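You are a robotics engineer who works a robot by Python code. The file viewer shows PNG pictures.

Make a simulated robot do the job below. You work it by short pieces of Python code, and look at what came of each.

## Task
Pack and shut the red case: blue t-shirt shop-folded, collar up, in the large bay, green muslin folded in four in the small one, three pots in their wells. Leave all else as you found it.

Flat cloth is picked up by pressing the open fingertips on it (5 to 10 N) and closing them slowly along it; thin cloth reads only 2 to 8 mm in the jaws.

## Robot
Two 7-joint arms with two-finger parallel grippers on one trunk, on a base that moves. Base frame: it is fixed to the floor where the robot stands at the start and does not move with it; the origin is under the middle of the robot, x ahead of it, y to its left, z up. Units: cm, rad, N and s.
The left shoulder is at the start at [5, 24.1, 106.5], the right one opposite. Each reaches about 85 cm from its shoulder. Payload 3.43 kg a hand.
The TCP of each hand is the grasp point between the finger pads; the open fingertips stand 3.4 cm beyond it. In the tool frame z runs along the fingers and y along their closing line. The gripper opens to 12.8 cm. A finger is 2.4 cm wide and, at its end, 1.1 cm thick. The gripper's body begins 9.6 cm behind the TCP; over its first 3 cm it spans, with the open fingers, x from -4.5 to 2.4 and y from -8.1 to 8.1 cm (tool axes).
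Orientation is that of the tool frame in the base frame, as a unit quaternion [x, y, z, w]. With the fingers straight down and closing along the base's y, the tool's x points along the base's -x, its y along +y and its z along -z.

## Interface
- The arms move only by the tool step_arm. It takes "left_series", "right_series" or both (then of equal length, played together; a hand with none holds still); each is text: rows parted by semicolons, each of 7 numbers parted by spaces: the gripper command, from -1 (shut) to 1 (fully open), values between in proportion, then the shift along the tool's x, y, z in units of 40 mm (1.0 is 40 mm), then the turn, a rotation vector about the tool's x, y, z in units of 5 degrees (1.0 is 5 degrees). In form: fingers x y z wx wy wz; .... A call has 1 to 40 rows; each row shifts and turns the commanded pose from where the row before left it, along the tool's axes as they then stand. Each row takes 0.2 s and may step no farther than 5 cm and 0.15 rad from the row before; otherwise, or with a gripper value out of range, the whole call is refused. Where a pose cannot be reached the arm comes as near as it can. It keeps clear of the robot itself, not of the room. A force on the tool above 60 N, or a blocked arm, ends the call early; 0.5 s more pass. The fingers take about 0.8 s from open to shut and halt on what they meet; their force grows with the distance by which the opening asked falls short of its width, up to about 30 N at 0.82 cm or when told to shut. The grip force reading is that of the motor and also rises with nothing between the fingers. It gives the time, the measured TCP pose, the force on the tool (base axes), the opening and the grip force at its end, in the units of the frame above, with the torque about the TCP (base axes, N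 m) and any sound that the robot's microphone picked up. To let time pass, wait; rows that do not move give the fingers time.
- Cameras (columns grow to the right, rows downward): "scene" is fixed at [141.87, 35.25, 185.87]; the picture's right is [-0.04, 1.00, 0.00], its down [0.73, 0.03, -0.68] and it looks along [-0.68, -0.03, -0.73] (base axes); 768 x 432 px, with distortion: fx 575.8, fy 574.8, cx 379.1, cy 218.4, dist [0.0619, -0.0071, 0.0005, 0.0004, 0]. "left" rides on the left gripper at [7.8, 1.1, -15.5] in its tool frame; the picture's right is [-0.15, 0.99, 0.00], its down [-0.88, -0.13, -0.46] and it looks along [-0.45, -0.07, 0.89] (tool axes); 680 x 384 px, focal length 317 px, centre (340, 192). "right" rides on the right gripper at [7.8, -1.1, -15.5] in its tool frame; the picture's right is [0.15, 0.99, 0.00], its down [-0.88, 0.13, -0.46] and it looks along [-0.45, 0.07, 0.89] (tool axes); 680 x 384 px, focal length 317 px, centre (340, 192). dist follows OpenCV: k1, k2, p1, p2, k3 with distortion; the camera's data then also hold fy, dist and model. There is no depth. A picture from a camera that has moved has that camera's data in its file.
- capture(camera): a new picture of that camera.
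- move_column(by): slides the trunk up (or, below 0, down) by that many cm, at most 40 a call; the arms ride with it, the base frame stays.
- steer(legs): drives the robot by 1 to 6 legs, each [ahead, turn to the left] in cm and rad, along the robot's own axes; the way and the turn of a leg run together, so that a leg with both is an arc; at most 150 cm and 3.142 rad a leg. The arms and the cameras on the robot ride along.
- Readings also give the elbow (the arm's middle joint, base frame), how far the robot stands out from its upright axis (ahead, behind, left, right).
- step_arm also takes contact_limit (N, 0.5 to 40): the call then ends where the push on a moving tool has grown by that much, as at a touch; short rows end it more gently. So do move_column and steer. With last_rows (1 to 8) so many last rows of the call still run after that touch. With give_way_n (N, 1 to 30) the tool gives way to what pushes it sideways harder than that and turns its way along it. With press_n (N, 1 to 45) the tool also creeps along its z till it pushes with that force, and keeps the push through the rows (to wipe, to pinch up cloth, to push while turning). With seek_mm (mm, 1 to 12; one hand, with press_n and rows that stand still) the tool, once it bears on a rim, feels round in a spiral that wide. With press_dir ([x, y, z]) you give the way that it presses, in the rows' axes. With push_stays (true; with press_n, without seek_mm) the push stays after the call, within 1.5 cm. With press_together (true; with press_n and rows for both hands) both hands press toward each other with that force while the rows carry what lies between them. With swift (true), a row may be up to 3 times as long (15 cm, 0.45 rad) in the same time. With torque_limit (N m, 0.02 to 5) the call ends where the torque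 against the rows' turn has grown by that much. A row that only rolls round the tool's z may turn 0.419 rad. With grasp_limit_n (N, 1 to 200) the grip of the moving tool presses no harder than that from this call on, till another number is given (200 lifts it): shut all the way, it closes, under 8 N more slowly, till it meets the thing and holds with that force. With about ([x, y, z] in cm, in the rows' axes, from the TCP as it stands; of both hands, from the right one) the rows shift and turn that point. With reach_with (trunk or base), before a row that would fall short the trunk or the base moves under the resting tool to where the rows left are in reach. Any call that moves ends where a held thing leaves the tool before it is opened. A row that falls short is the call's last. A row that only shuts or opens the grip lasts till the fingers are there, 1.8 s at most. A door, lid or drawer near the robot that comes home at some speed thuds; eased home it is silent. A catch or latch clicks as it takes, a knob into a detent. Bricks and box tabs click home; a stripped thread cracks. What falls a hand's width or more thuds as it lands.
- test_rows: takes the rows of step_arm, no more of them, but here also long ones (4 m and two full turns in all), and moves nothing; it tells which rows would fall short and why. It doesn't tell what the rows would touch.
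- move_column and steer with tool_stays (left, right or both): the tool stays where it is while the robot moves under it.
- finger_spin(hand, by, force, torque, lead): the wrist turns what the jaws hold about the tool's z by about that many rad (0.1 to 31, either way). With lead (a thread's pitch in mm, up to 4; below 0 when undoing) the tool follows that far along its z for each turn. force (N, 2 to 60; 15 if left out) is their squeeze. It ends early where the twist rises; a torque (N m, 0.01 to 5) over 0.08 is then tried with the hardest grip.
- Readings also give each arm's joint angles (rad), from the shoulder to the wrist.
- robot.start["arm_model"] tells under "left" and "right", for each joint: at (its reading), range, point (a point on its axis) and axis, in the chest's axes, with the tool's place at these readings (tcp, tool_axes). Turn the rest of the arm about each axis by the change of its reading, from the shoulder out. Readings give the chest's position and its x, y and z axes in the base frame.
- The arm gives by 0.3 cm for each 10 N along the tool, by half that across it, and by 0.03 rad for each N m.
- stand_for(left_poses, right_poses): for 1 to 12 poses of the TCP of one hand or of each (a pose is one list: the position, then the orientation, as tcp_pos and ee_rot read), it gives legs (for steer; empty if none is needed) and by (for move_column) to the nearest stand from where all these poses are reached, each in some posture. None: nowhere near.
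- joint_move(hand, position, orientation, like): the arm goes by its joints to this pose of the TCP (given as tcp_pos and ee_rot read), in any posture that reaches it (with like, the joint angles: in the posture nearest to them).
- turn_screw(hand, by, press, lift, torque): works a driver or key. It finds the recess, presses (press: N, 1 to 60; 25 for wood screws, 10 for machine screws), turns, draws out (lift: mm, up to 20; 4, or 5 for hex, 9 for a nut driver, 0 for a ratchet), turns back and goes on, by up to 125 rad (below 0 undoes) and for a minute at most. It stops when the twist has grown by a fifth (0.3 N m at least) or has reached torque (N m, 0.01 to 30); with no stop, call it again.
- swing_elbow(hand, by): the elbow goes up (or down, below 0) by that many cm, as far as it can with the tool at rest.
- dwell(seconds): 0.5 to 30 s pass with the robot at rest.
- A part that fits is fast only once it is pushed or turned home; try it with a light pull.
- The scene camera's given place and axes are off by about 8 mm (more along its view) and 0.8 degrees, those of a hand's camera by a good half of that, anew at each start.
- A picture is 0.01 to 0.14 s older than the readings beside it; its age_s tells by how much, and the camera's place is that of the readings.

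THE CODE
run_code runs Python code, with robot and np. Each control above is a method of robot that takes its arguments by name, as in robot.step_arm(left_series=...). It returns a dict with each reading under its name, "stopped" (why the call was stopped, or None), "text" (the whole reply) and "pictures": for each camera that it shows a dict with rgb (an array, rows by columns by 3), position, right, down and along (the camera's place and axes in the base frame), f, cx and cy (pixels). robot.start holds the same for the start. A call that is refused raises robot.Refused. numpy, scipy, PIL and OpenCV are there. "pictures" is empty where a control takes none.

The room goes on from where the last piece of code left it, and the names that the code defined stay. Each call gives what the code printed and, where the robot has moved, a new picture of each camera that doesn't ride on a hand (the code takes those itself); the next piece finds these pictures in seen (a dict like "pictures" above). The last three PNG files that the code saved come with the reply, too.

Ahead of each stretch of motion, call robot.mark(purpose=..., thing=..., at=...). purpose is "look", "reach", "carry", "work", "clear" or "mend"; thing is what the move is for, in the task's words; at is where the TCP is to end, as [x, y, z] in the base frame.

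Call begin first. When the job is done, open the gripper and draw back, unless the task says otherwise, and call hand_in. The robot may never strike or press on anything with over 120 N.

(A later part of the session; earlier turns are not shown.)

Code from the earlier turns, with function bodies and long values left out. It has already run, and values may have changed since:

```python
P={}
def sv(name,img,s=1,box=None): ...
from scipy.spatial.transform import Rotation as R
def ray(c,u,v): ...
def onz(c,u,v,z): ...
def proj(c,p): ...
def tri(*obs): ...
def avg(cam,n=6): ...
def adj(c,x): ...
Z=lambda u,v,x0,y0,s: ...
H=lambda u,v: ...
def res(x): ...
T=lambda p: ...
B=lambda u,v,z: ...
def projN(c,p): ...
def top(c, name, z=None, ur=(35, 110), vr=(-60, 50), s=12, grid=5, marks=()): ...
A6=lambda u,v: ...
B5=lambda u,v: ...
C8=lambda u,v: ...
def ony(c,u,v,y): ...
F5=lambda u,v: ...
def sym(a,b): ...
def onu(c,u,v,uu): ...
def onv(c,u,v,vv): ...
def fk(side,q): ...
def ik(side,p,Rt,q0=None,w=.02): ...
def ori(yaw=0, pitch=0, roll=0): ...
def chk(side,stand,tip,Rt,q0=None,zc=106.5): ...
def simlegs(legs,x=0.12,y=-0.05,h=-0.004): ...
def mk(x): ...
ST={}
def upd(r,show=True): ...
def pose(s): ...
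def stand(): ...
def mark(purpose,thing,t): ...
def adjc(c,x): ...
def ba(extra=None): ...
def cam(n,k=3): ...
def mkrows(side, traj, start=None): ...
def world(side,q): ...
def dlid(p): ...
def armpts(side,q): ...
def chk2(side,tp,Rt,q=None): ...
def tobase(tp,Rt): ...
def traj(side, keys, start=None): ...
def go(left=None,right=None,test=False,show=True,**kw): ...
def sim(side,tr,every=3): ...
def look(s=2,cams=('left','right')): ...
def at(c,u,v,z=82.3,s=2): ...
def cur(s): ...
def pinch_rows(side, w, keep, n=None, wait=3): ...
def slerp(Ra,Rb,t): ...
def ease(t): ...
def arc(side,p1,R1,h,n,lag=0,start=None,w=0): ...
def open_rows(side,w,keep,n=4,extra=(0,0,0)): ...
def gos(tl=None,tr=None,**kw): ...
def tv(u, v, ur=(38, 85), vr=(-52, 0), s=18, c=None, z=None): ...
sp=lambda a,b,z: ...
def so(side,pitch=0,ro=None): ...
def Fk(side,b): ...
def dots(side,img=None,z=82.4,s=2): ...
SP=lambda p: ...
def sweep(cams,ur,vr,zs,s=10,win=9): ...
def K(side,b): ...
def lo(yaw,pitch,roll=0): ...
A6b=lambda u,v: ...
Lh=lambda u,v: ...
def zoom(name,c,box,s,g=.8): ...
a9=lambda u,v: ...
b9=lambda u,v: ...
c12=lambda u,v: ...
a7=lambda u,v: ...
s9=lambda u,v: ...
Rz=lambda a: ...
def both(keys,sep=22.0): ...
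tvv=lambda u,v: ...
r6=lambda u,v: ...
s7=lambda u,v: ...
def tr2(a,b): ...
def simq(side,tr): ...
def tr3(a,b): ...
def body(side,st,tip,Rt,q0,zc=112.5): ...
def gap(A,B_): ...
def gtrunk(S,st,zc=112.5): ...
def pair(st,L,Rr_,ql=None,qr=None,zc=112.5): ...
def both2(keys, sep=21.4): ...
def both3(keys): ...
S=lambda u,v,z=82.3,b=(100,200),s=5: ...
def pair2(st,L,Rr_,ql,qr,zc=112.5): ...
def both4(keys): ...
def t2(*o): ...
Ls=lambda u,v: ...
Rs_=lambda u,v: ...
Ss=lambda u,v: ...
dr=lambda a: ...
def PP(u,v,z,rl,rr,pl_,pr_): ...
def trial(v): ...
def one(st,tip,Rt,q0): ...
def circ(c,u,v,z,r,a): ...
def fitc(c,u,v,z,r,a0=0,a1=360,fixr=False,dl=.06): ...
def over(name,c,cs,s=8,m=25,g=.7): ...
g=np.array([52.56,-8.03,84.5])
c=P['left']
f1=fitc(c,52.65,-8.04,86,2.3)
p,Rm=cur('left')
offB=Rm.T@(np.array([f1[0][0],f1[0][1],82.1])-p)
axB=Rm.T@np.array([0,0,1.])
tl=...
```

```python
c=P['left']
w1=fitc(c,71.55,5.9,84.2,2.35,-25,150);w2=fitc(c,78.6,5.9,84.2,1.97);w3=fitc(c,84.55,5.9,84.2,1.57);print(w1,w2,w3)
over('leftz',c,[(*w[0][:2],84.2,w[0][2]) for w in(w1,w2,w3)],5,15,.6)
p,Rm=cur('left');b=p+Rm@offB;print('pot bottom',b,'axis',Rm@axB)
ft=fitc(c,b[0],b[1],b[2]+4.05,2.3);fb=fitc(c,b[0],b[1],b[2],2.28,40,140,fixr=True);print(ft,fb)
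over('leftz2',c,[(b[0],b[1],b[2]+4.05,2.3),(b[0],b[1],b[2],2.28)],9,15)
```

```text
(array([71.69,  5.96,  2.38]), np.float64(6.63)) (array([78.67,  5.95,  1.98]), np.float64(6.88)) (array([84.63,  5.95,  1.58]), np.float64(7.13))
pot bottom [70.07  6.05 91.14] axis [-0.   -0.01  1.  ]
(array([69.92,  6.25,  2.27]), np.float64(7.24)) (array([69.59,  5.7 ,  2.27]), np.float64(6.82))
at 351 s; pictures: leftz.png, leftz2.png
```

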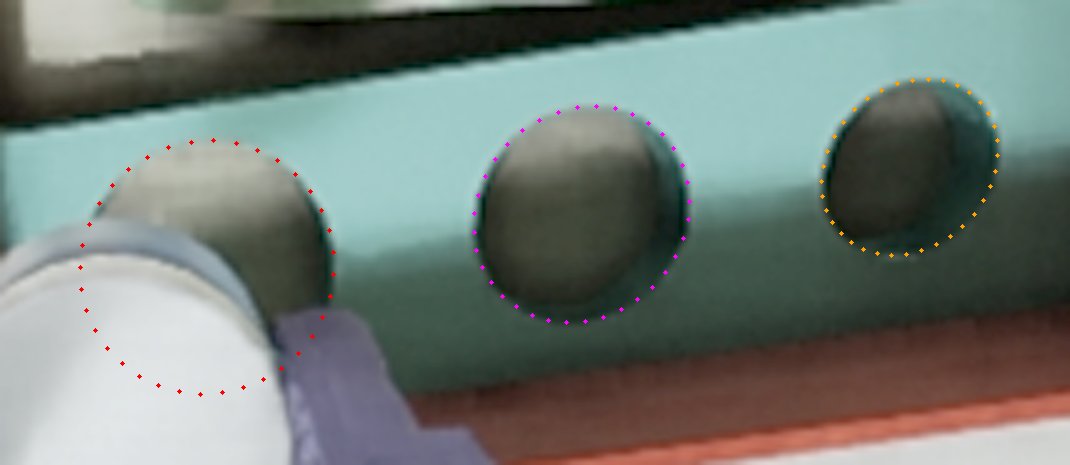

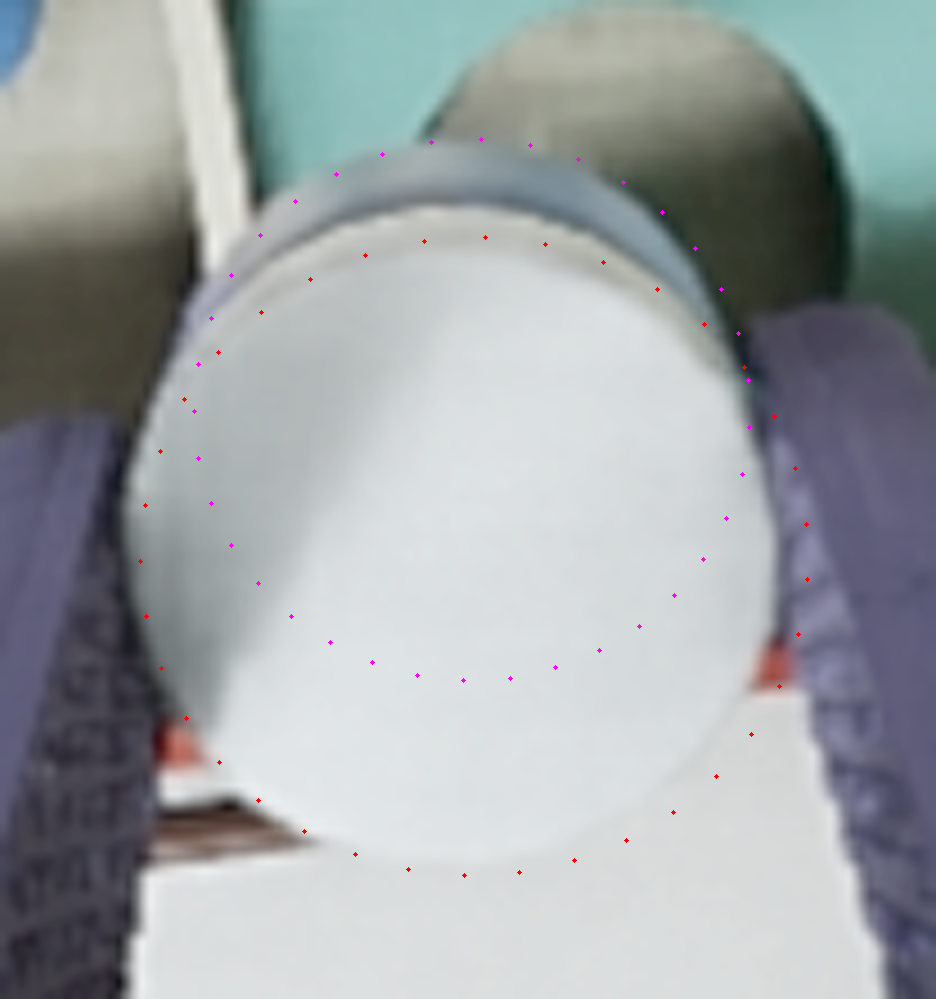

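```python
p,Rm=cur('left');offB=Rm.T@(np.array([69.9,6.08,91.14])-p)
RW=R.from_rotvec(np.cross(Rm@axB,[0,0,1])).as_matrix()@Rm
def tipfor(b,Rw,off): return np.array(b,float)-Rw@off
tl=traj('left',[(5,tipfor((71.5,5.97,88.3),RW,offB),RW,0),(11,tipfor((71.69,5.96,84.9),RW,offB),RW,0)],start=(p,Rm,0))
mark('carry','blue pot',tl[-1][0]);r=gos(tl,None)
P['left']=c=cam('left',6);p,Rm=cur('left');b=p+Rm@offB;print('pot bottom',b,'axis',Rm@axB)
w2=fitc(c,78.6,5.9,84.2,1.97);w3=fitc(c,84.55,5.9,84.2,1.57);print(w2,w3)
over('leftz2',c,[(71.69,5.96,84.2,2.38),(b[0],b[1],b[2],2.27)],9,22)
```

```text
t 353.6 stopped: None
left tip [71.68  5.83 87.26] z [ 0.01  0.08 -1.  ] w 4.52 g 15.2 F [ 2.06 -0.5  -2.2 ] q [ 1.89  0.47 -1.99  1.49 -1.32  1.38  2.33] el [ 48.63  21.87 120.7 ]
right tip [ 66.17 -42.    99.99] z [ 0.37  0.24 -0.9 ] w 2.99 g 0.0 F [ 0.24 -1.28  0.5 ] q [ 1.61  1.54 -1.11  2.38 -1.41  1.5  -2.04] el [ 41.54 -72.5  113.5 ]
  | left joints allow a turn about the tool's z of: [5.236, -0.698]
pot bottom [71.69  5.9  84.9 ] axis [-0.    0.01  1.  ]
(array([78.71,  5.96,  1.98]), np.float64(6.4)) (array([84.67,  5.96,  1.58]), np.float64(7.46))
at 354 s; pictures: scene, leftz2.png
```

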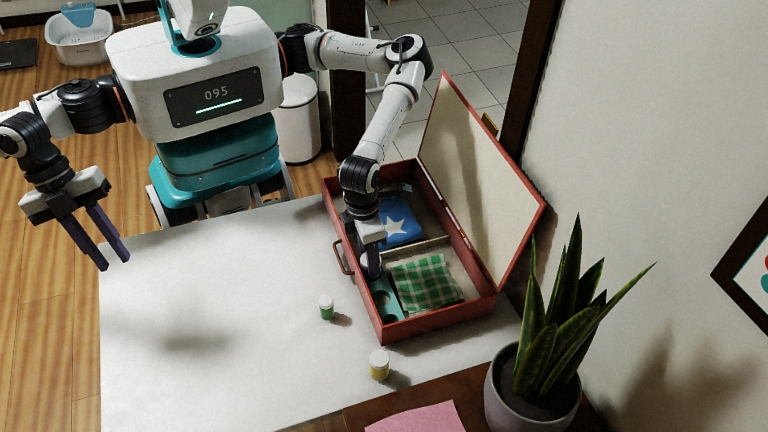

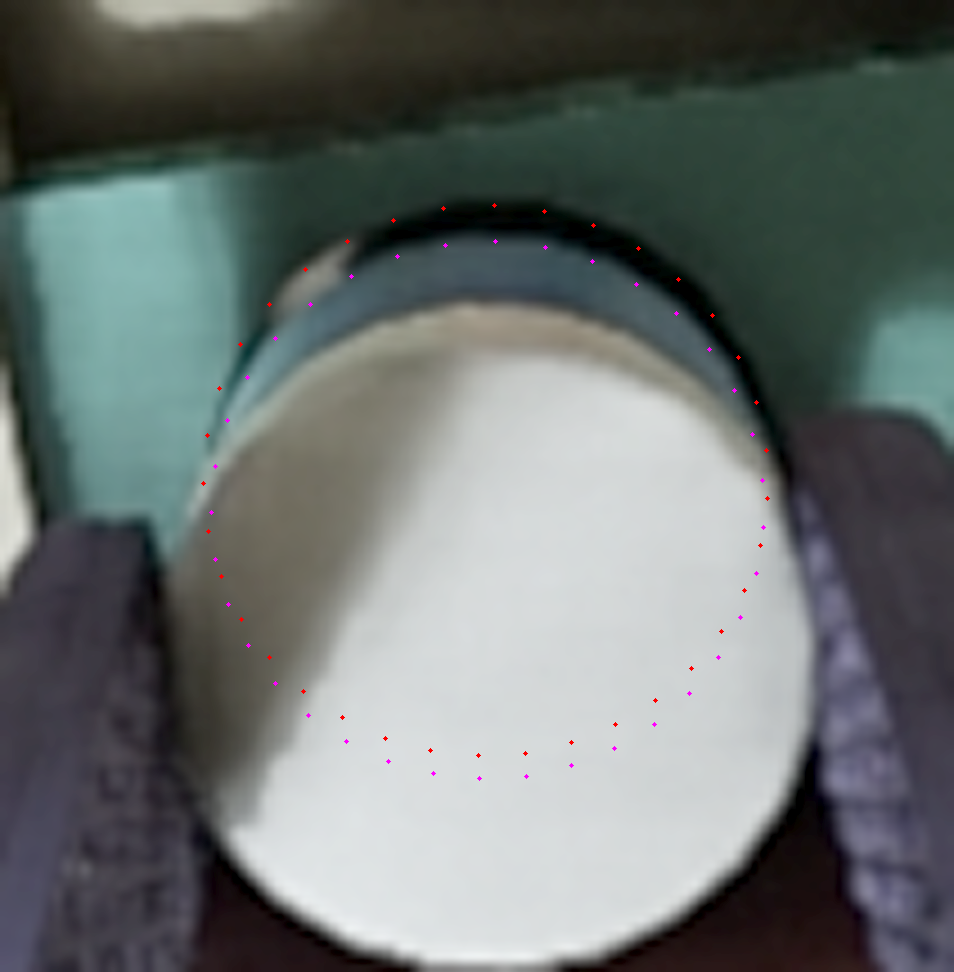

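```python
p,Rm=cur('left')
tl=[(p+np.array([.06,.02,0])*min(1,i/2)+[0,0,-2.6*i/12],Rm,0) for i in range(1,13)]
mark('carry','blue pot',tl[-1][0]);r=gos(tl,None,contact_limit=6)
p,Rm=cur('left');print('pot bottom',p+Rm@offB)
```

```text
t 356.9 stopped: stopped in row 12 (left hand): the force on the tool changed by as much as was asked; the commanded pose now lies on the row's line, as far along as the tool got
left tip [71.8   5.78 84.97] z [ 0.    0.08 -1.  ] w 4.52 g 14.0 F [-0.13 -1.13 -1.9 ] q [ 1.85  0.46 -2.01  1.49 -1.35  1.35  2.33] el [ 49.13  21.78 119.6 ]
right tip [ 66.15 -42.02  99.98] z [ 0.37  0.24 -0.9 ] w 2.99 g 0.0 F [-0.16 -1.23  0.8 ] q [ 1.61  1.54 -1.11  2.38 -1.41  1.5  -2.04] el [ 41.5  -72.59 113.5 ]
  | left joints allow a turn about the tool's z of: [5.236, -0.698]
  | stopped in row 12 (left hand): the force on the tool changed by as much as was asked; the commanded pose now lies on the row's line, as far along as the tool got
pot bottom [71.81  5.85 82.61]
at 357 s; pictures: scene
```

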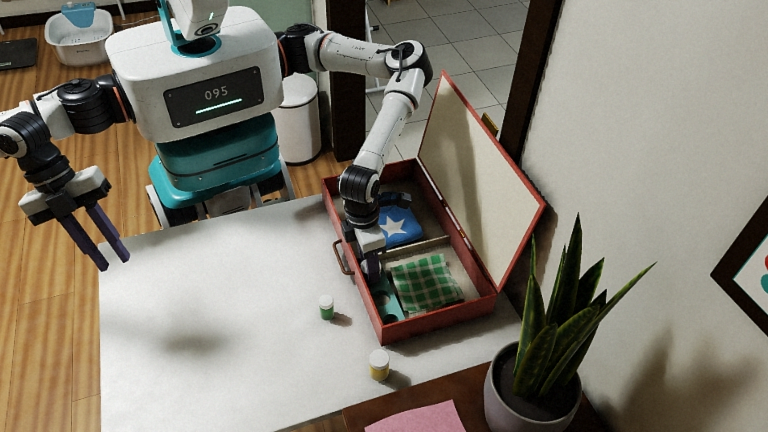

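```python
p,Rm=cur('left')
tl=[(p,Rm,5.3)]*2+traj('left',[(5,p+[0,0,4.5],Rm,5.3),(10,(74.3,3.3,93),Rm,5.6)],start=(p,Rm,5.3))
mark('clear','blue pot',tl[-1][0]);r=gos(tl,None)
mark('reach','green pot',(77.6,-5.6,93));r=upd(robot.steer(legs=[[0,-.165]]));st=stand();print(st)
P['left']=c=cam('left',6);sv('left',c,2);P['scene']=cam('scene',4);zoom('scene',P['scene'],(300,220,440,390),6)
```

```text
t 360.1 stopped: None
left tip [74.27  3.37 92.95] z [ 0.    0.08 -1.  ] w 5.62 g 0.0 F [-0.65 -0.28 -1.3 ] q [ 1.94  0.35 -1.92  1.31 -1.25  1.51  2.27] el [ 49.97  18.75 122.5 ]
right tip [ 66.16 -42.    99.99] z [ 0.37  0.24 -0.9 ] w 2.99 g 0.1 F [-0.16 -1.23  0.8 ] q [ 1.61  1.54 -1.11  2.38 -1.41  1.5  -2.04] el [ 41.54 -72.5  113.5 ]
  | left joints allow a turn about the tool's z of: [5.236, -0.698]
t 361.4 stopped: None
left tip [77.45 -5.54 92.95] z [ 0.02  0.08 -1.  ] w 5.62 g 0.1 F [-0.26 -1.19 -0.1 ] q [ 1.94  0.35 -1.92  1.31 -1.25  1.51  2.27] el [ 56.15  13.71 122.5 ]
right tip [ 61.78 -48.83  99.99] z [ 0.41  0.18 -0.9 ] w 2.99 g 0.1 F [-1.04 -2.06  1.3 ] q [ 1.61  1.54 -1.1   2.38 -1.41  1.5  -2.03] el [ 32.35 -74.76 113.5 ]
(np.float64(23.47956483106586), np.float64(-20.052566801877887), np.float64(0.817241348641355))
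at 361 s; pictures: scene, left.png, scene.png
```

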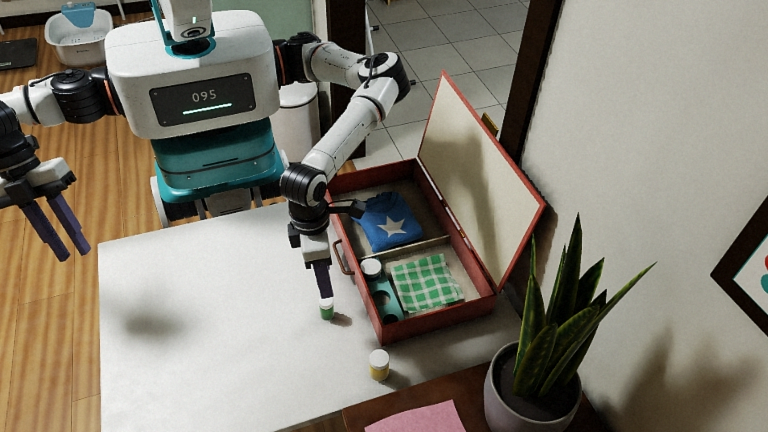

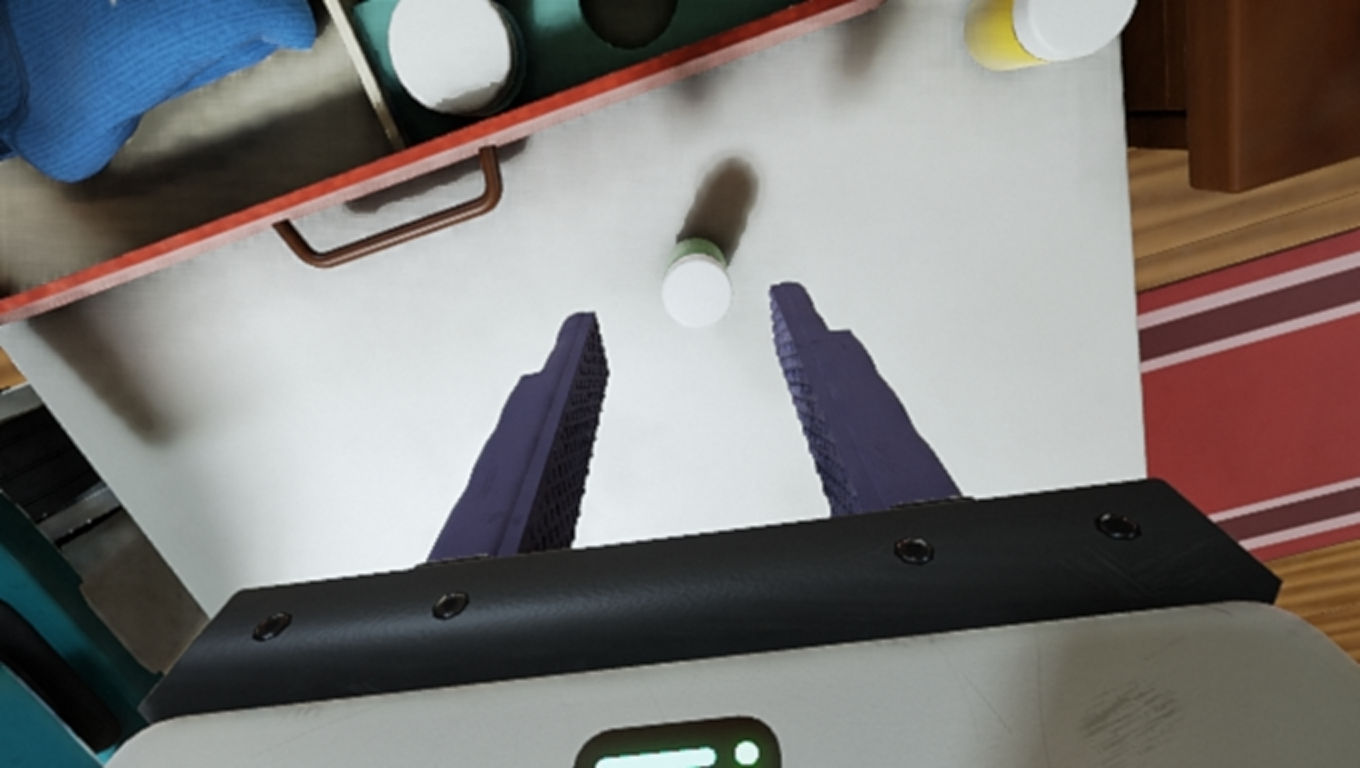

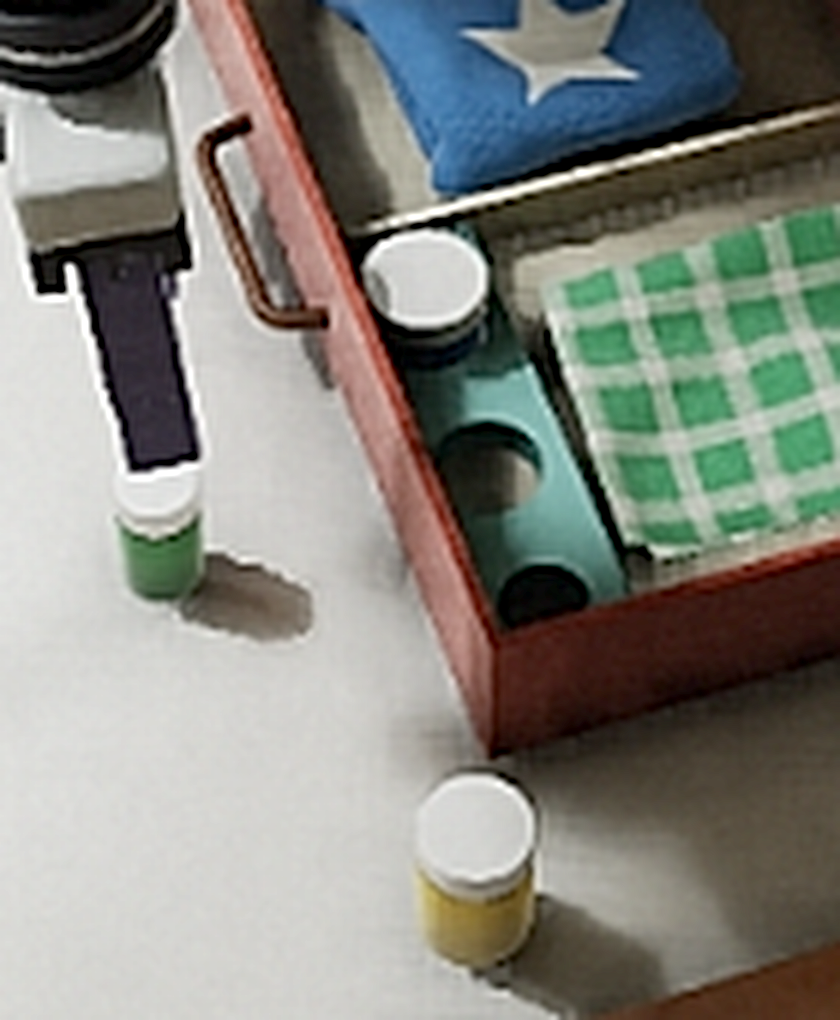

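```python
c=P['left']
for z in(87.0,87.3,87.6): print(z,fitc(c,77.7,-5.7,z,1.45))
f1=fitc(c,77.7,-5.7,87.3,1.45)
over('leftz',c,[(*f1[0][:2],87.3,f1[0][2]),(*f1[0][:2],82.1,1.43)],14,14)
over('scenez',P['scene'],[(*f1[0][:2],87.3,f1[0][2]),(*f1[0][:2],82.1,1.43)],18,10)
print(fitc(c,71.75,5.9,86.7,2.27))
```

```text
87.0 (array([77.88, -5.83,  1.54]), np.float64(4.59))
87.3 (array([77.8 , -5.88,  1.43]), np.float64(4.88))
87.6 (array([77.82, -5.8 ,  1.41]), np.float64(4.91))
(array([71.82,  5.81,  2.25]), np.float64(8.13))
at 361 s; pictures: leftz.png, scenez.png
```

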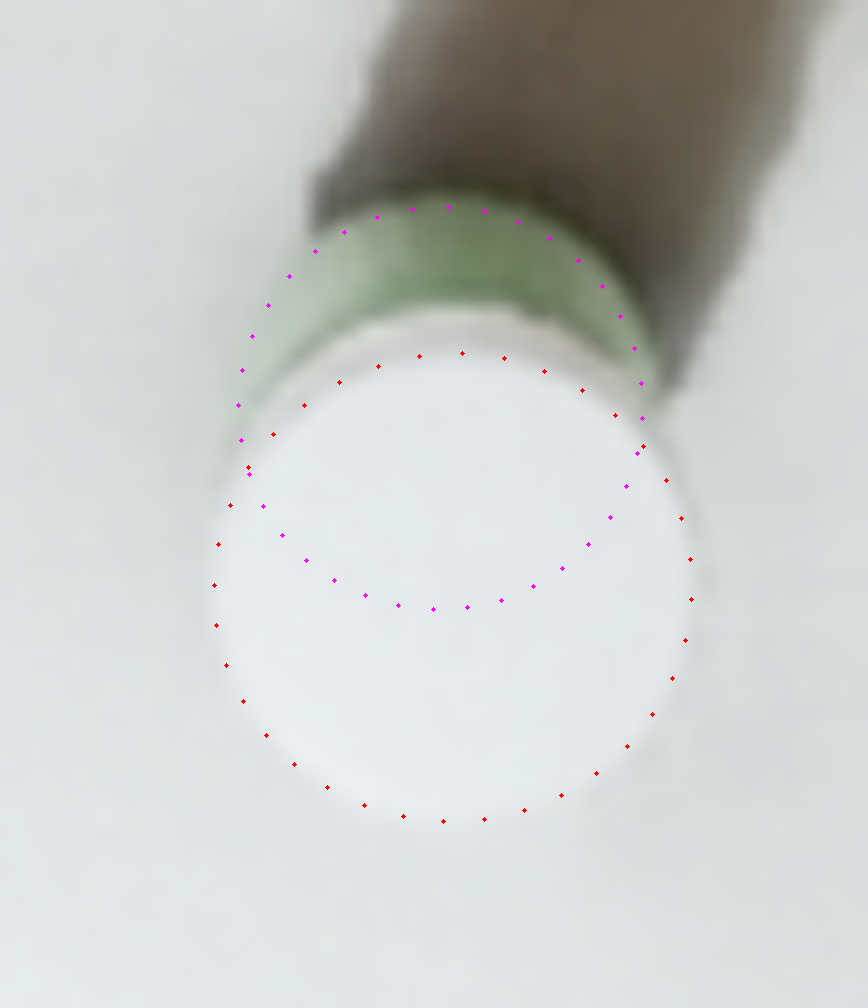

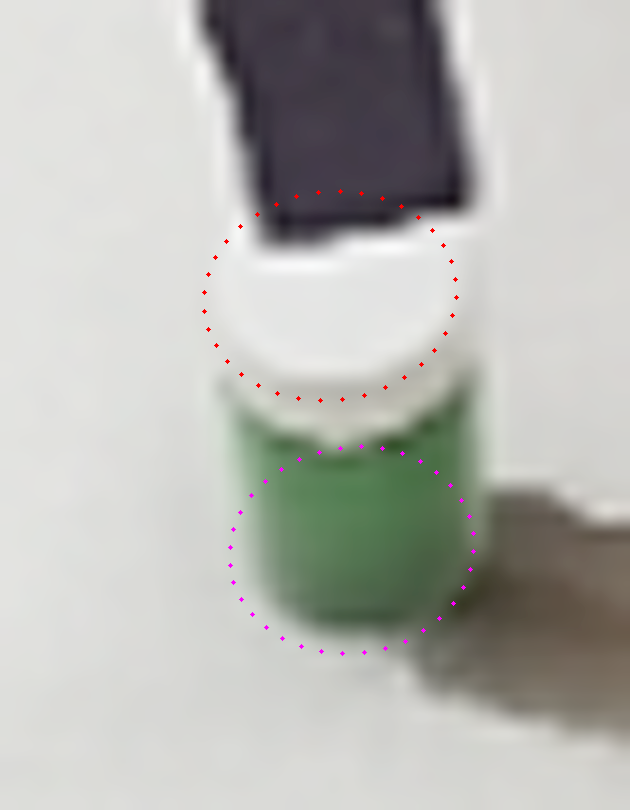

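```python
p,Rm=cur('left');g=np.array([77.85,-5.78,86.0])
tl=traj('left',[(6,g+[0,0,2.6],Rm,5.6)],start=(p,Rm,5.6))
mark('reach','green pot',g)
tl=traj('left',[(4,g+[0,0,3.4],Rm,5.6),(10,g,Rm,5.6)],start=(p,Rm,5.6))
r=gos(tl,None,contact_limit=9)
P['left']=c=cam('left',4);f1=fitc(c,77.85,-5.8,87.5,1.45);print(f1);p,Rm=cur('left');dv=Rm.T@(np.array([*f1[0][:2],86])-p);print(dv)
if not r['stopped'] and np.abs(dv[:2]).max()<.3:
    r=go([(p,Rm,0)]*3,None,grasp_limit_n=14)
    P['left']=c=cam('left',6);f1=fitc(c,77.85,-5.8,87.5,1.45);print(f1)
over('leftz',c,[(*f1[0][:2],87.5,f1[0][2]),(*f1[0][:2],82.1,1.46)],11,18)
```

```text
t 364.7 stopped: None
left tip [77.87 -5.81 85.96] z [ 0.02  0.08 -1.  ] w 5.62 g 0.0 F [ 0.76 -1.06  0.1 ] q [ 1.82  0.34 -1.97  1.32 -1.32  1.39  2.29] el [ 57.21  13.4  119.2 ]
right tip [ 61.77 -48.85  99.99] z [ 0.41  0.18 -0.9 ] w 2.99 g 0.1 F [-1.09 -1.93  1.2 ] q [ 1.61  1.54 -1.1   2.38 -1.41  1.5  -2.03] el [ 32.35 -74.76 113.5 ]
  | left joints allow a turn about the tool's z of: [5.236, -0.698]
(array([77.9 , -5.78,  1.38]), np.float64(5.33))
[ 0.04  0.03 -0.03]
t 367.0 stopped: None
left tip [77.86 -5.81 86.05] z [ 0.02  0.08 -1.  ] w 2.91 g 11.1 F [ 0.91 -0.69 -0.4 ] q [ 1.82  0.34 -1.97  1.32 -1.32  1.4   2.29] el [ 57.21  13.4  119.2 ]
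right tip [ 61.77 -48.85  99.99] z [ 0.41  0.18 -0.9 ] w 2.99 g 0.0 F [-1.13 -2.03  1.3 ] q [ 1.61  1.54 -1.1   2.38 -1.41  1.5  -2.03] el [ 32.35 -74.76 113.5 ]
  | left joints allow a turn about the tool's z of: [5.236, -0.698]
(array([77.74, -5.6 ,  1.56]), np.float64(5.93))
at 367 s; pictures: scene, leftz.png
```

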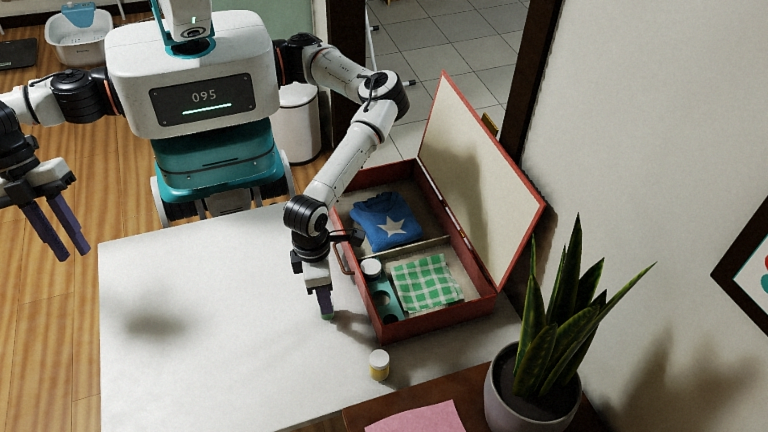

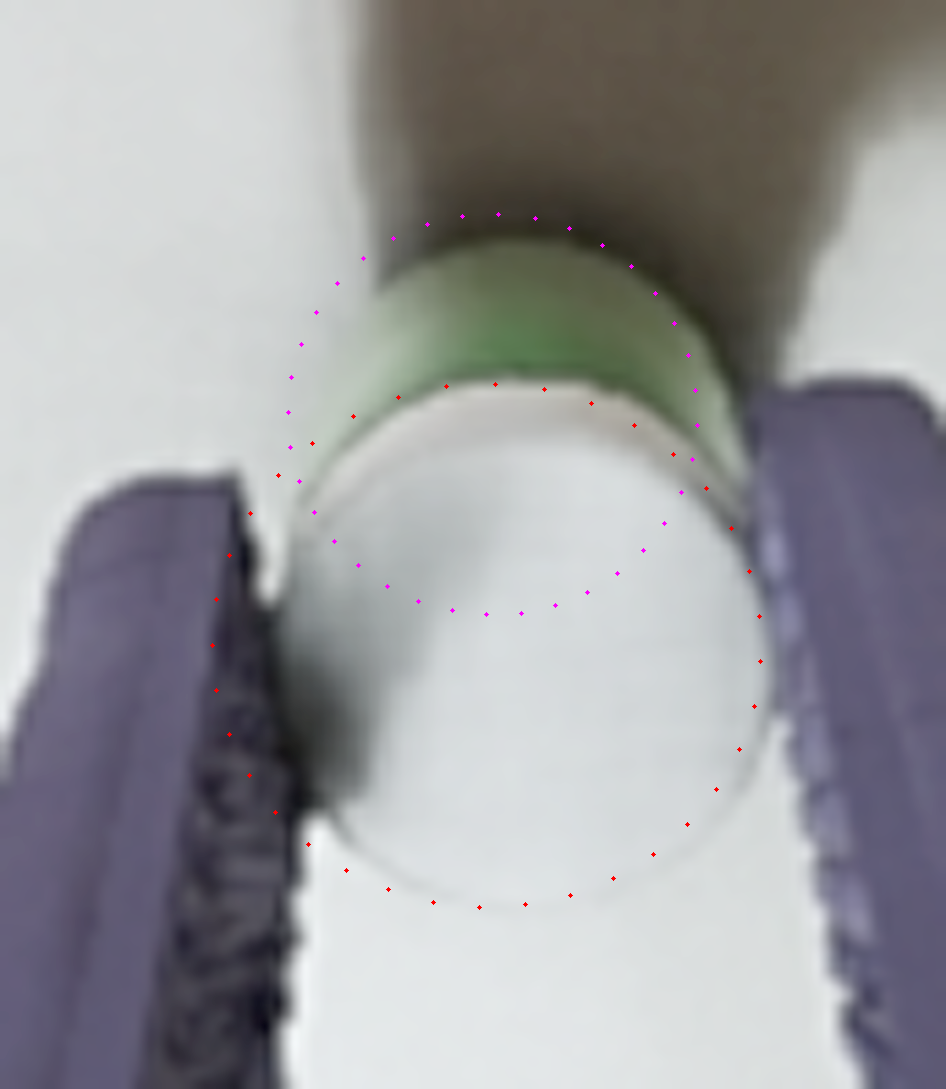

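```python
p,Rm=cur('left');offG=Rm.T@(np.array([77.88,-5.79,82.1])-p);axG=Rm.T@np.array([0,0,1.])
RW=Rz(np.degrees(np.arctan2(-Rm[1,1],Rm[0,1])))@Rm;print(RW[:,1],RW[:,2])
tl=traj('left',[(6,tipfor((78.6,-4.4,89),Rm,offG),Rm,0),(11,tipfor((81.5,1,91.3),RW,offG),slerp(Rm,RW,.7),0),(16,tipfor((84.3,5.8,90),RW,offG),RW,0),(23,tipfor((84.6,5.95,86),RW,offG),RW,0)],start=(p,Rm,0))
m=simq('left',tl);print(m)
print(np.array([t[0]+t[1]@offG for t in tl])[6:18])
if m[0][0]>10.5:
    mark('carry','green pot',tl[-1][0]);r=gos(tl,None)
    P['left']=c=cam('left',6);p,Rm=cur('left');b=p+Rm@offG;print('pot bottom',b,'axis',Rm@axG)
    w2=fitc(c,78.65,5.95,84.2,1.98);w3=fitc(c,84.63,5.95,84.2,1.58,10,170,fixr=True);print(w2,w3)
    over('leftz2',c,[(w2[0][0]+5.96,w2[0][1],84.2,1.58),(b[0],b[1],b[2],1.46)],11,22,.55);sv('left',c,2)
```

```text
[1. 0. 0.] [ 0.    0.08 -1.  ]
(array([18.37, 18.07]), 'left 22 [84.58  5.93 89.95] [ 1.82  0.4  -1.97  0.92 -1.29  1.51  2.02] 0.0 [ 56.6   14.84 118.89] [18.37 18.07]')
[[78.94 -3.75 89.65]
 [79.49 -2.71 90.28]
 [80.17 -1.45 90.8 ]
 [80.87 -0.15 91.16]
 [81.5   1.   91.3 ]
 [82.14  2.14 91.22]
 [82.86  3.4  91.01]
 [83.53  4.57 90.71]
 [84.05  5.43 90.36]
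 [84.3   5.8  90.  ]
 [84.38  5.84 89.52]
 [84.44  5.87 88.85]]
t 372.0 stopped: None
left tip [84.61  5.93 89.9 ] z [ 0.    0.09 -1.  ] w 2.89 g 14.7 F [-0.15 -0.91  0.6 ] q [ 1.81  0.39 -1.95  0.91 -1.3   1.52  2.02] el [ 56.82  14.84 118.7 ]
right tip [ 61.78 -48.86  99.99] z [ 0.41  0.18 -0.9 ] w 2.99 g 0.0 F [-1.04 -2.06  1.2 ] q [ 1.61  1.54 -1.1   2.38 -1.41  1.5  -2.03] el [ 32.35 -74.76 113.5 ]
  | left joints allow a turn about the tool's z of: [5.061, -1.047]
pot bottom [84.62  5.97 85.95] axis [ 0. -0.  1.]
(array([78.77,  5.97,  1.98]), np.float64(7.09)) (array([84.55,  5.48,  1.69]), np.float64(6.61))
at 372 s; pictures: scene, leftz2.png, left.png
```

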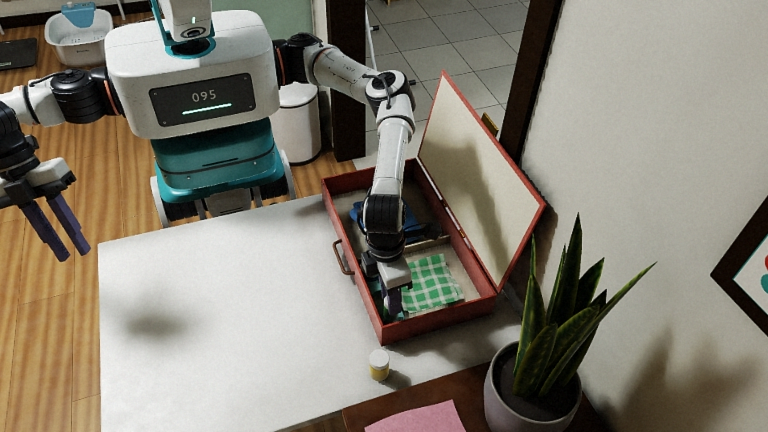

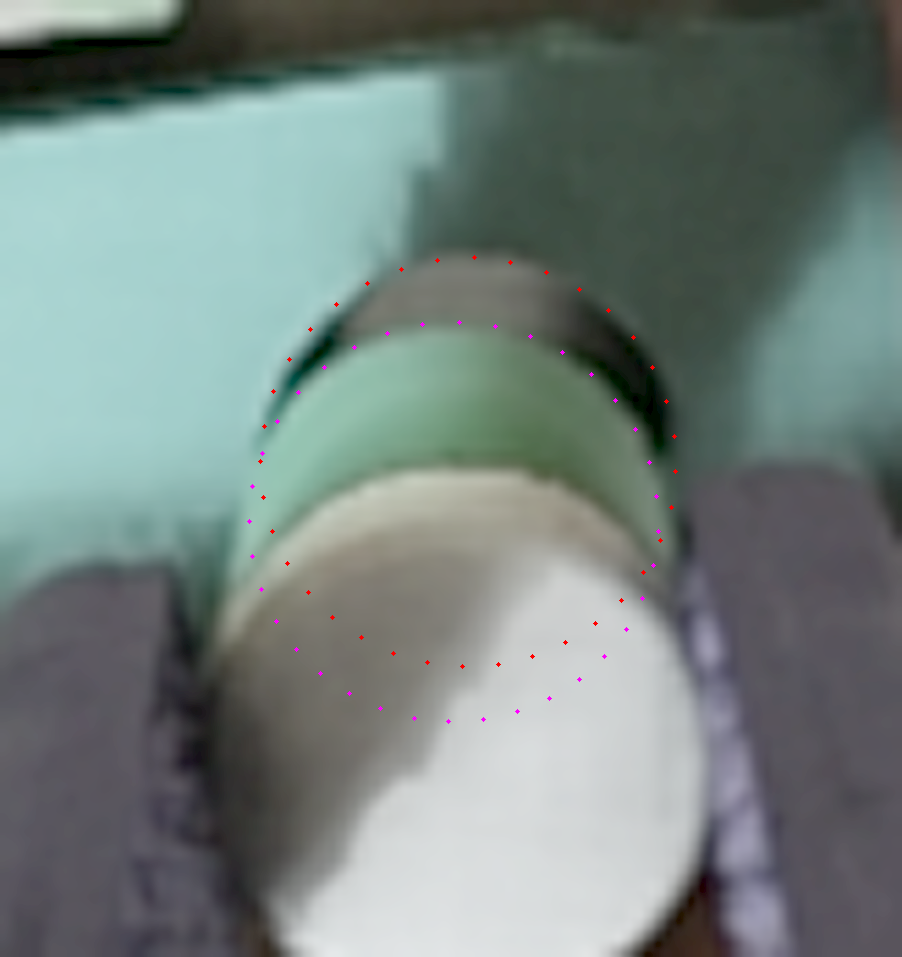

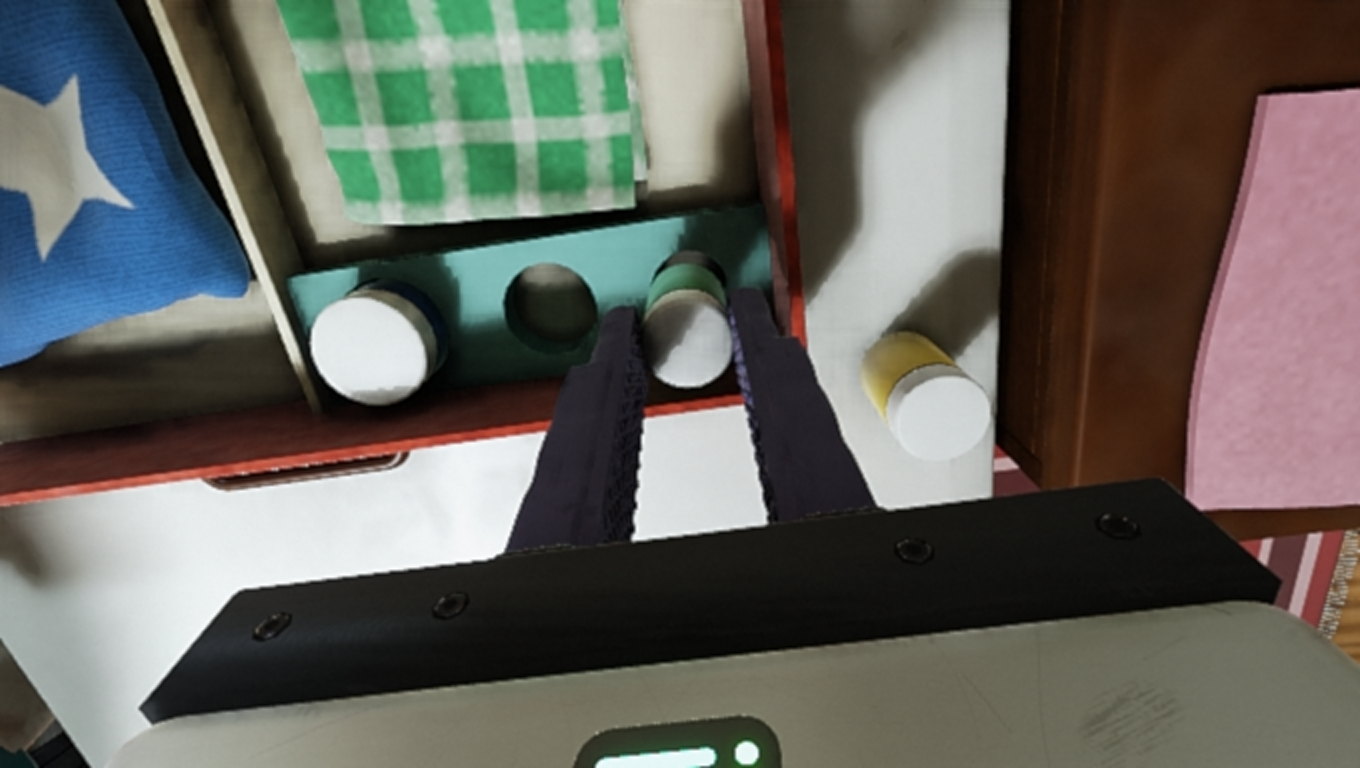

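```python
print('rim inner',at('left',782,200,89),at('left',792,330,89))
y1=fitc(c,93.8,.2,87.9,1.85);print('yellow',y1,fitc(c,93.8,.2,88.2,1.85),fitc(c,93.8,.2,82.1,1.85,60,190,fixr=True))
p,Rm=cur('left')
tl=[(p+np.array([.09,.03,0])*min(1,i/3)+[0,0,-3.65*i/15],Rm,0) for i in range(1,16)]
mark('carry','green pot',tl[-1][0]);r=gos(tl,None,contact_limit=6)
p,Rm=cur('left');print('pot bottom',p+Rm@offG)
```

```text
rim inner [88.31  9.53 89.  ] [88.24  5.1  89.  ]
yellow (array([93.82,  0.26,  1.82]), np.float64(6.29)) (array([93.71,  0.41,  1.79]), np.float64(6.32)) (array([93.93,  0.17,  1.47]), np.float64(5.17))
t 375.3 stopped: None
left tip [84.7   6.02 86.55] z [ 0.    0.09 -1.  ] w 2.89 g 14.6 F [0.89 1.15 4.  ] q [ 1.75  0.39 -1.96  0.92 -1.32  1.46  2.03] el [ 57.07  14.96 117.1 ]
right tip [ 61.74 -48.86 100.01] z [ 0.41  0.18 -0.9 ] w 2.99 g 0.0 F [-1.07 -2.16  1.2 ] q [ 1.61  1.54 -1.1   2.38 -1.41  1.5  -2.03] el [ 32.35 -74.76 113.5 ]
  | left joints allow a turn about the tool's z of: [5.061, -1.047]
pot bottom [84.71  6.06 82.6 ]
at 375 s; pictures: scene
```

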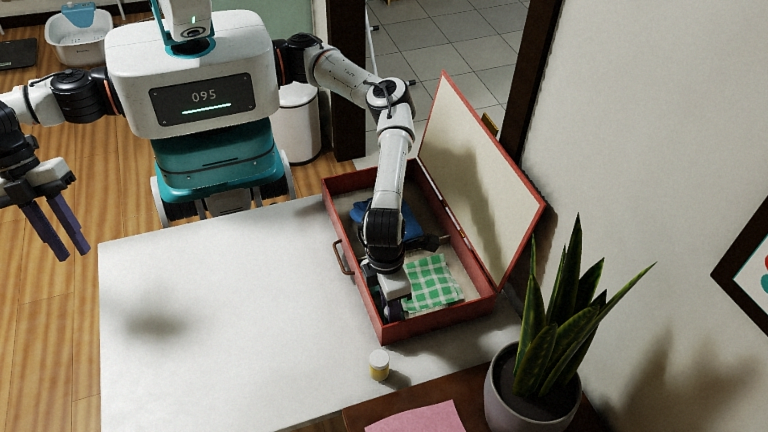

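```python
p,Rm=cur('left');RY=ori(180,17)
tl=[(p,Rm,3.5)]*2+traj('left',[(6,p+[0,0,4.6],Rm,3.5),(10,(86.2,5,94),slerp(Rm,RY,.2),4.6),(18,(91,1.6,94),slerp(Rm,RY,.8),6.4),(25,(93.3,.27,91),RY,6.4)],start=(p,Rm,3.5))
m=simq('left',tl);print(m)
if m[0][0]>10.5:
    mark('reach','yellow pot',tl[-1][0]);r=gos(tl,None)
    P['left']=c=cam('left',6);sv('left',c,2);P['scene']=cam('scene',4);zoom('scene',P['scene'],(300,220,440,390),6)
    for z in(87.7,88,88.3): print(z,fitc(c,93.8,.27,z,1.82))
    f1=fitc(c,93.8,.27,88,1.82);over('leftz',c,[(*f1[0][:2],88,f1[0][2]),(*f1[0][:2],82.1,1.84)],12,14)
```

```text
(array([17.96, 17.45]), 'left 26 [93.3   0.27 91.  ] [ 1.75  0.31 -1.84  0.82 -1.43  1.27  0.49] 0.0 [ 57.77  12.11 117.43] [20.66 21.29]')
t 382.0 stopped: None
left tip [93.27  0.32 90.77] z [ 0.3  -0.   -0.96] w 6.4 g 0.0 F [ 0.84  0.21 -0.2 ] q [ 1.74  0.32 -1.82  0.84 -1.46  1.27  0.51] el [ 57.86  12.6  117.1 ]
right tip [ 61.77 -48.85 100.  ] z [ 0.41  0.18 -0.9 ] w 2.99 g 0.0 F [-1.   -1.97  1.7 ] q [ 1.61  1.54 -1.1   2.38 -1.41  1.5  -2.03] el [ 32.35 -74.76 113.5 ]
  | left joints allow a turn about the tool's z of: [3.491, -2.443]
87.7 (array([93.81,  0.05,  1.84]), np.float64(7.2))
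88 (array([93.83,  0.04,  1.82]), np.float64(7.23))
88.3 (array([93.84,  0.03,  1.8 ]), np.float64(7.27))
at 382 s; pictures: scene, left.png, scene.png, leftz.png
```

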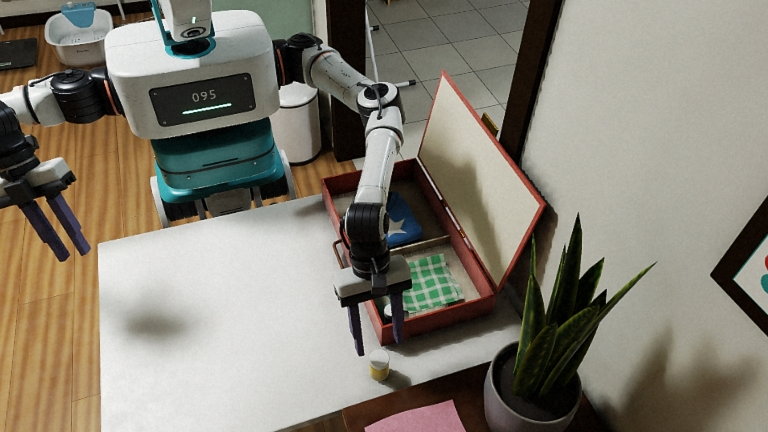

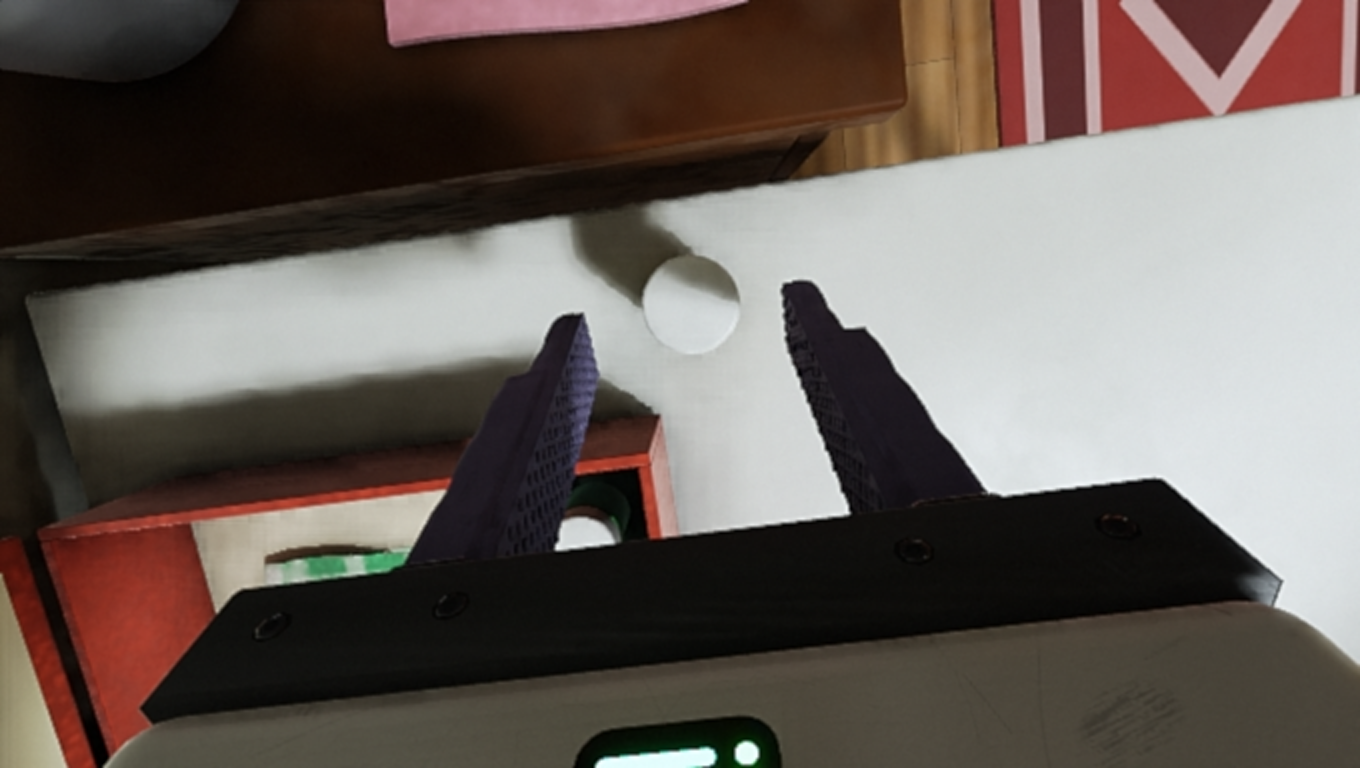

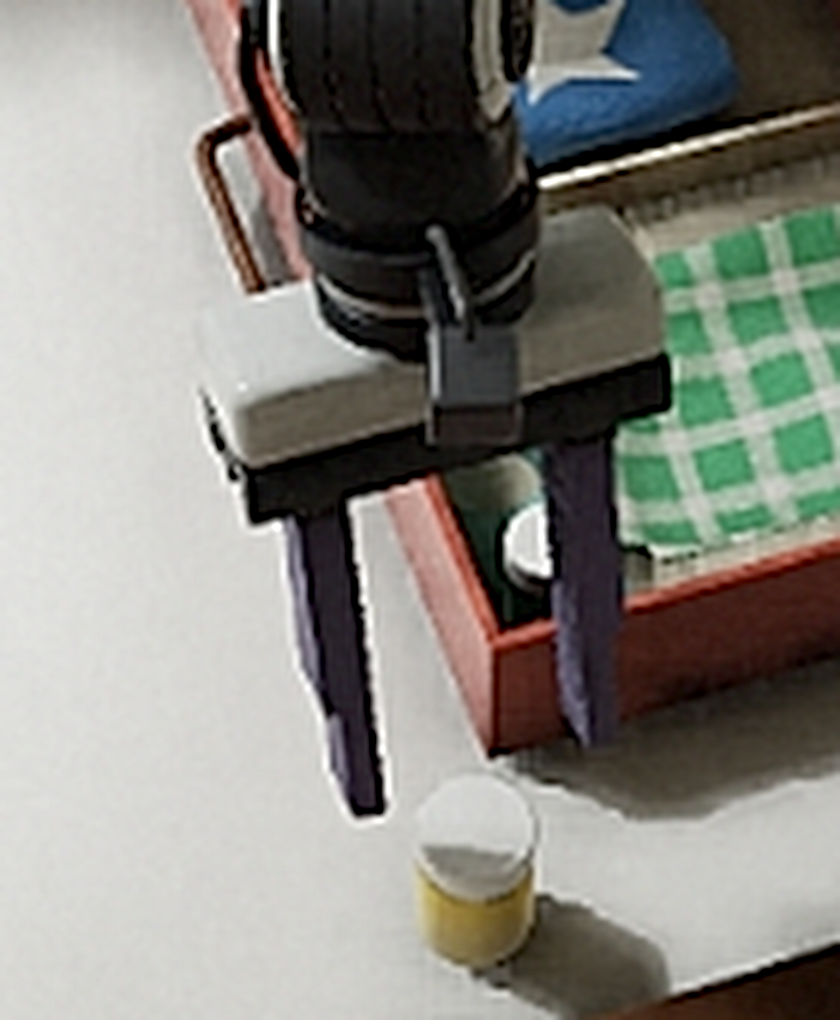

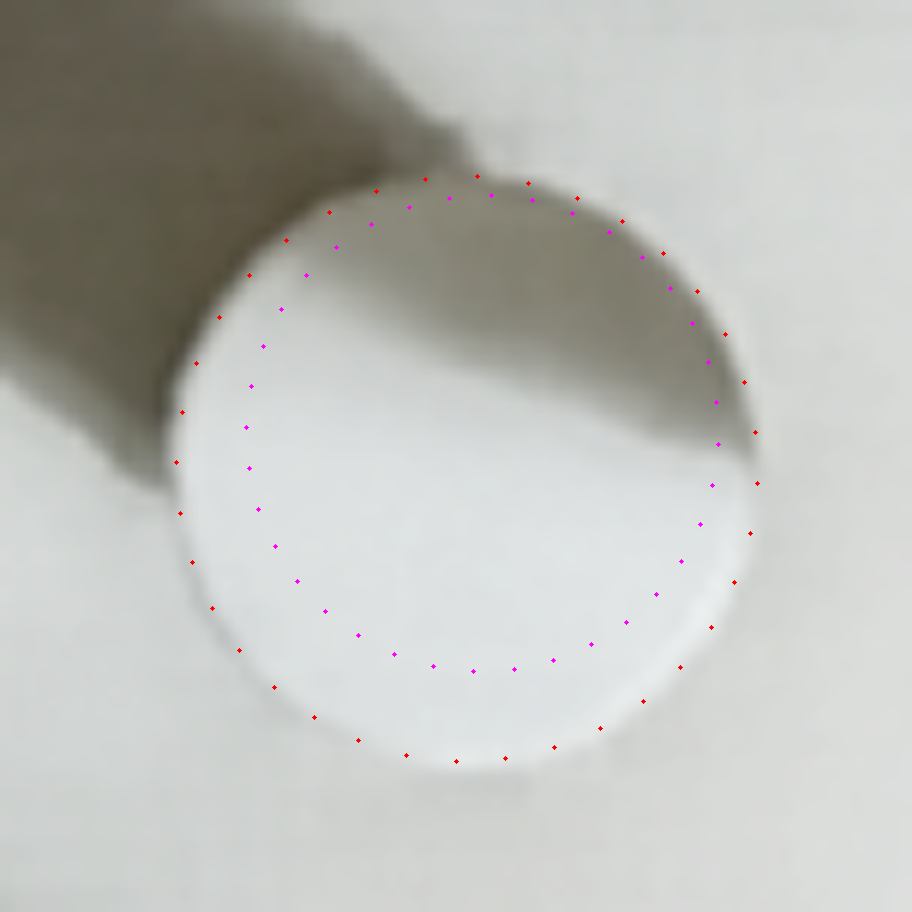

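```python
p,Rm=cur('left');g=np.array([94.15,.07,86.0])
mark('reach','yellow pot',g)
tl=traj('left',[(8,g,Rm,6.4)],start=(p,Rm,6.4))
r=gos(tl,None,contact_limit=9)
P['left']=c=cam('left',4);f1=fitc(c,93.82,.05,88,1.82);print(f1);p,Rm=cur('left');dv=Rm.T@(np.array([*f1[0][:2],87.1])-p);print(dv)
if not r['stopped'] and np.abs(dv[:2]).max()<.35:
    r=go([(p,Rm,0)]*3,None,grasp_limit_n=14)
    P['left']=c=cam('left',6);f1=fitc(c,93.82,.05,88,1.82);print(f1)
over('leftz',c,[(*f1[0][:2],88,f1[0][2]),(*f1[0][:2],82.1,1.84)],11,14)
```

```text
t 384.7 stopped: None
left tip [94.15 -0.01 86.01] z [ 0.3  -0.   -0.95] w 6.4 g 0.0 F [-2.12 -0.99 -1.2 ] q [ 1.65  0.28 -1.83  0.77 -1.48  1.2   0.49] el [ 58.46  11.39 114.5 ]
right tip [ 61.77 -48.85  99.99] z [ 0.41  0.18 -0.9 ] w 2.99 g 0.1 F [-1.   -1.97  1.6 ] q [ 1.61  1.54 -1.1   2.38 -1.41  1.5  -2.03] el [ 32.35 -74.76 113.5 ]
  | left joints allow a turn about the tool's z of: [3.491, -2.443]
(array([93.9 ,  0.05,  1.84]), np.float64(6.66))
[ 0.08 -0.05 -1.11]
t 387.1 stopped: None
left tip [94.16  0.   86.  ] z [ 0.3  -0.   -0.95] w 3.69 g 14.7 F [-2.12 -0.99 -1.1 ] q [ 1.65  0.28 -1.83  0.77 -1.48  1.2   0.49] el [ 58.46  11.39 114.5 ]
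right tip [ 61.77 -48.85  99.99] z [ 0.41  0.18 -0.9 ] w 2.99 g 0.1 F [-1.06 -1.84  1.7 ] q [ 1.61  1.54 -1.1   2.38 -1.41  1.5  -2.03] el [ 32.35 -74.76 113.5 ]
  | left joints allow a turn about the tool's z of: [3.491, -2.443]
(array([93.87, -0.09,  1.84]), np.float64(6.54))
at 387 s; pictures: scene, leftz.png
```

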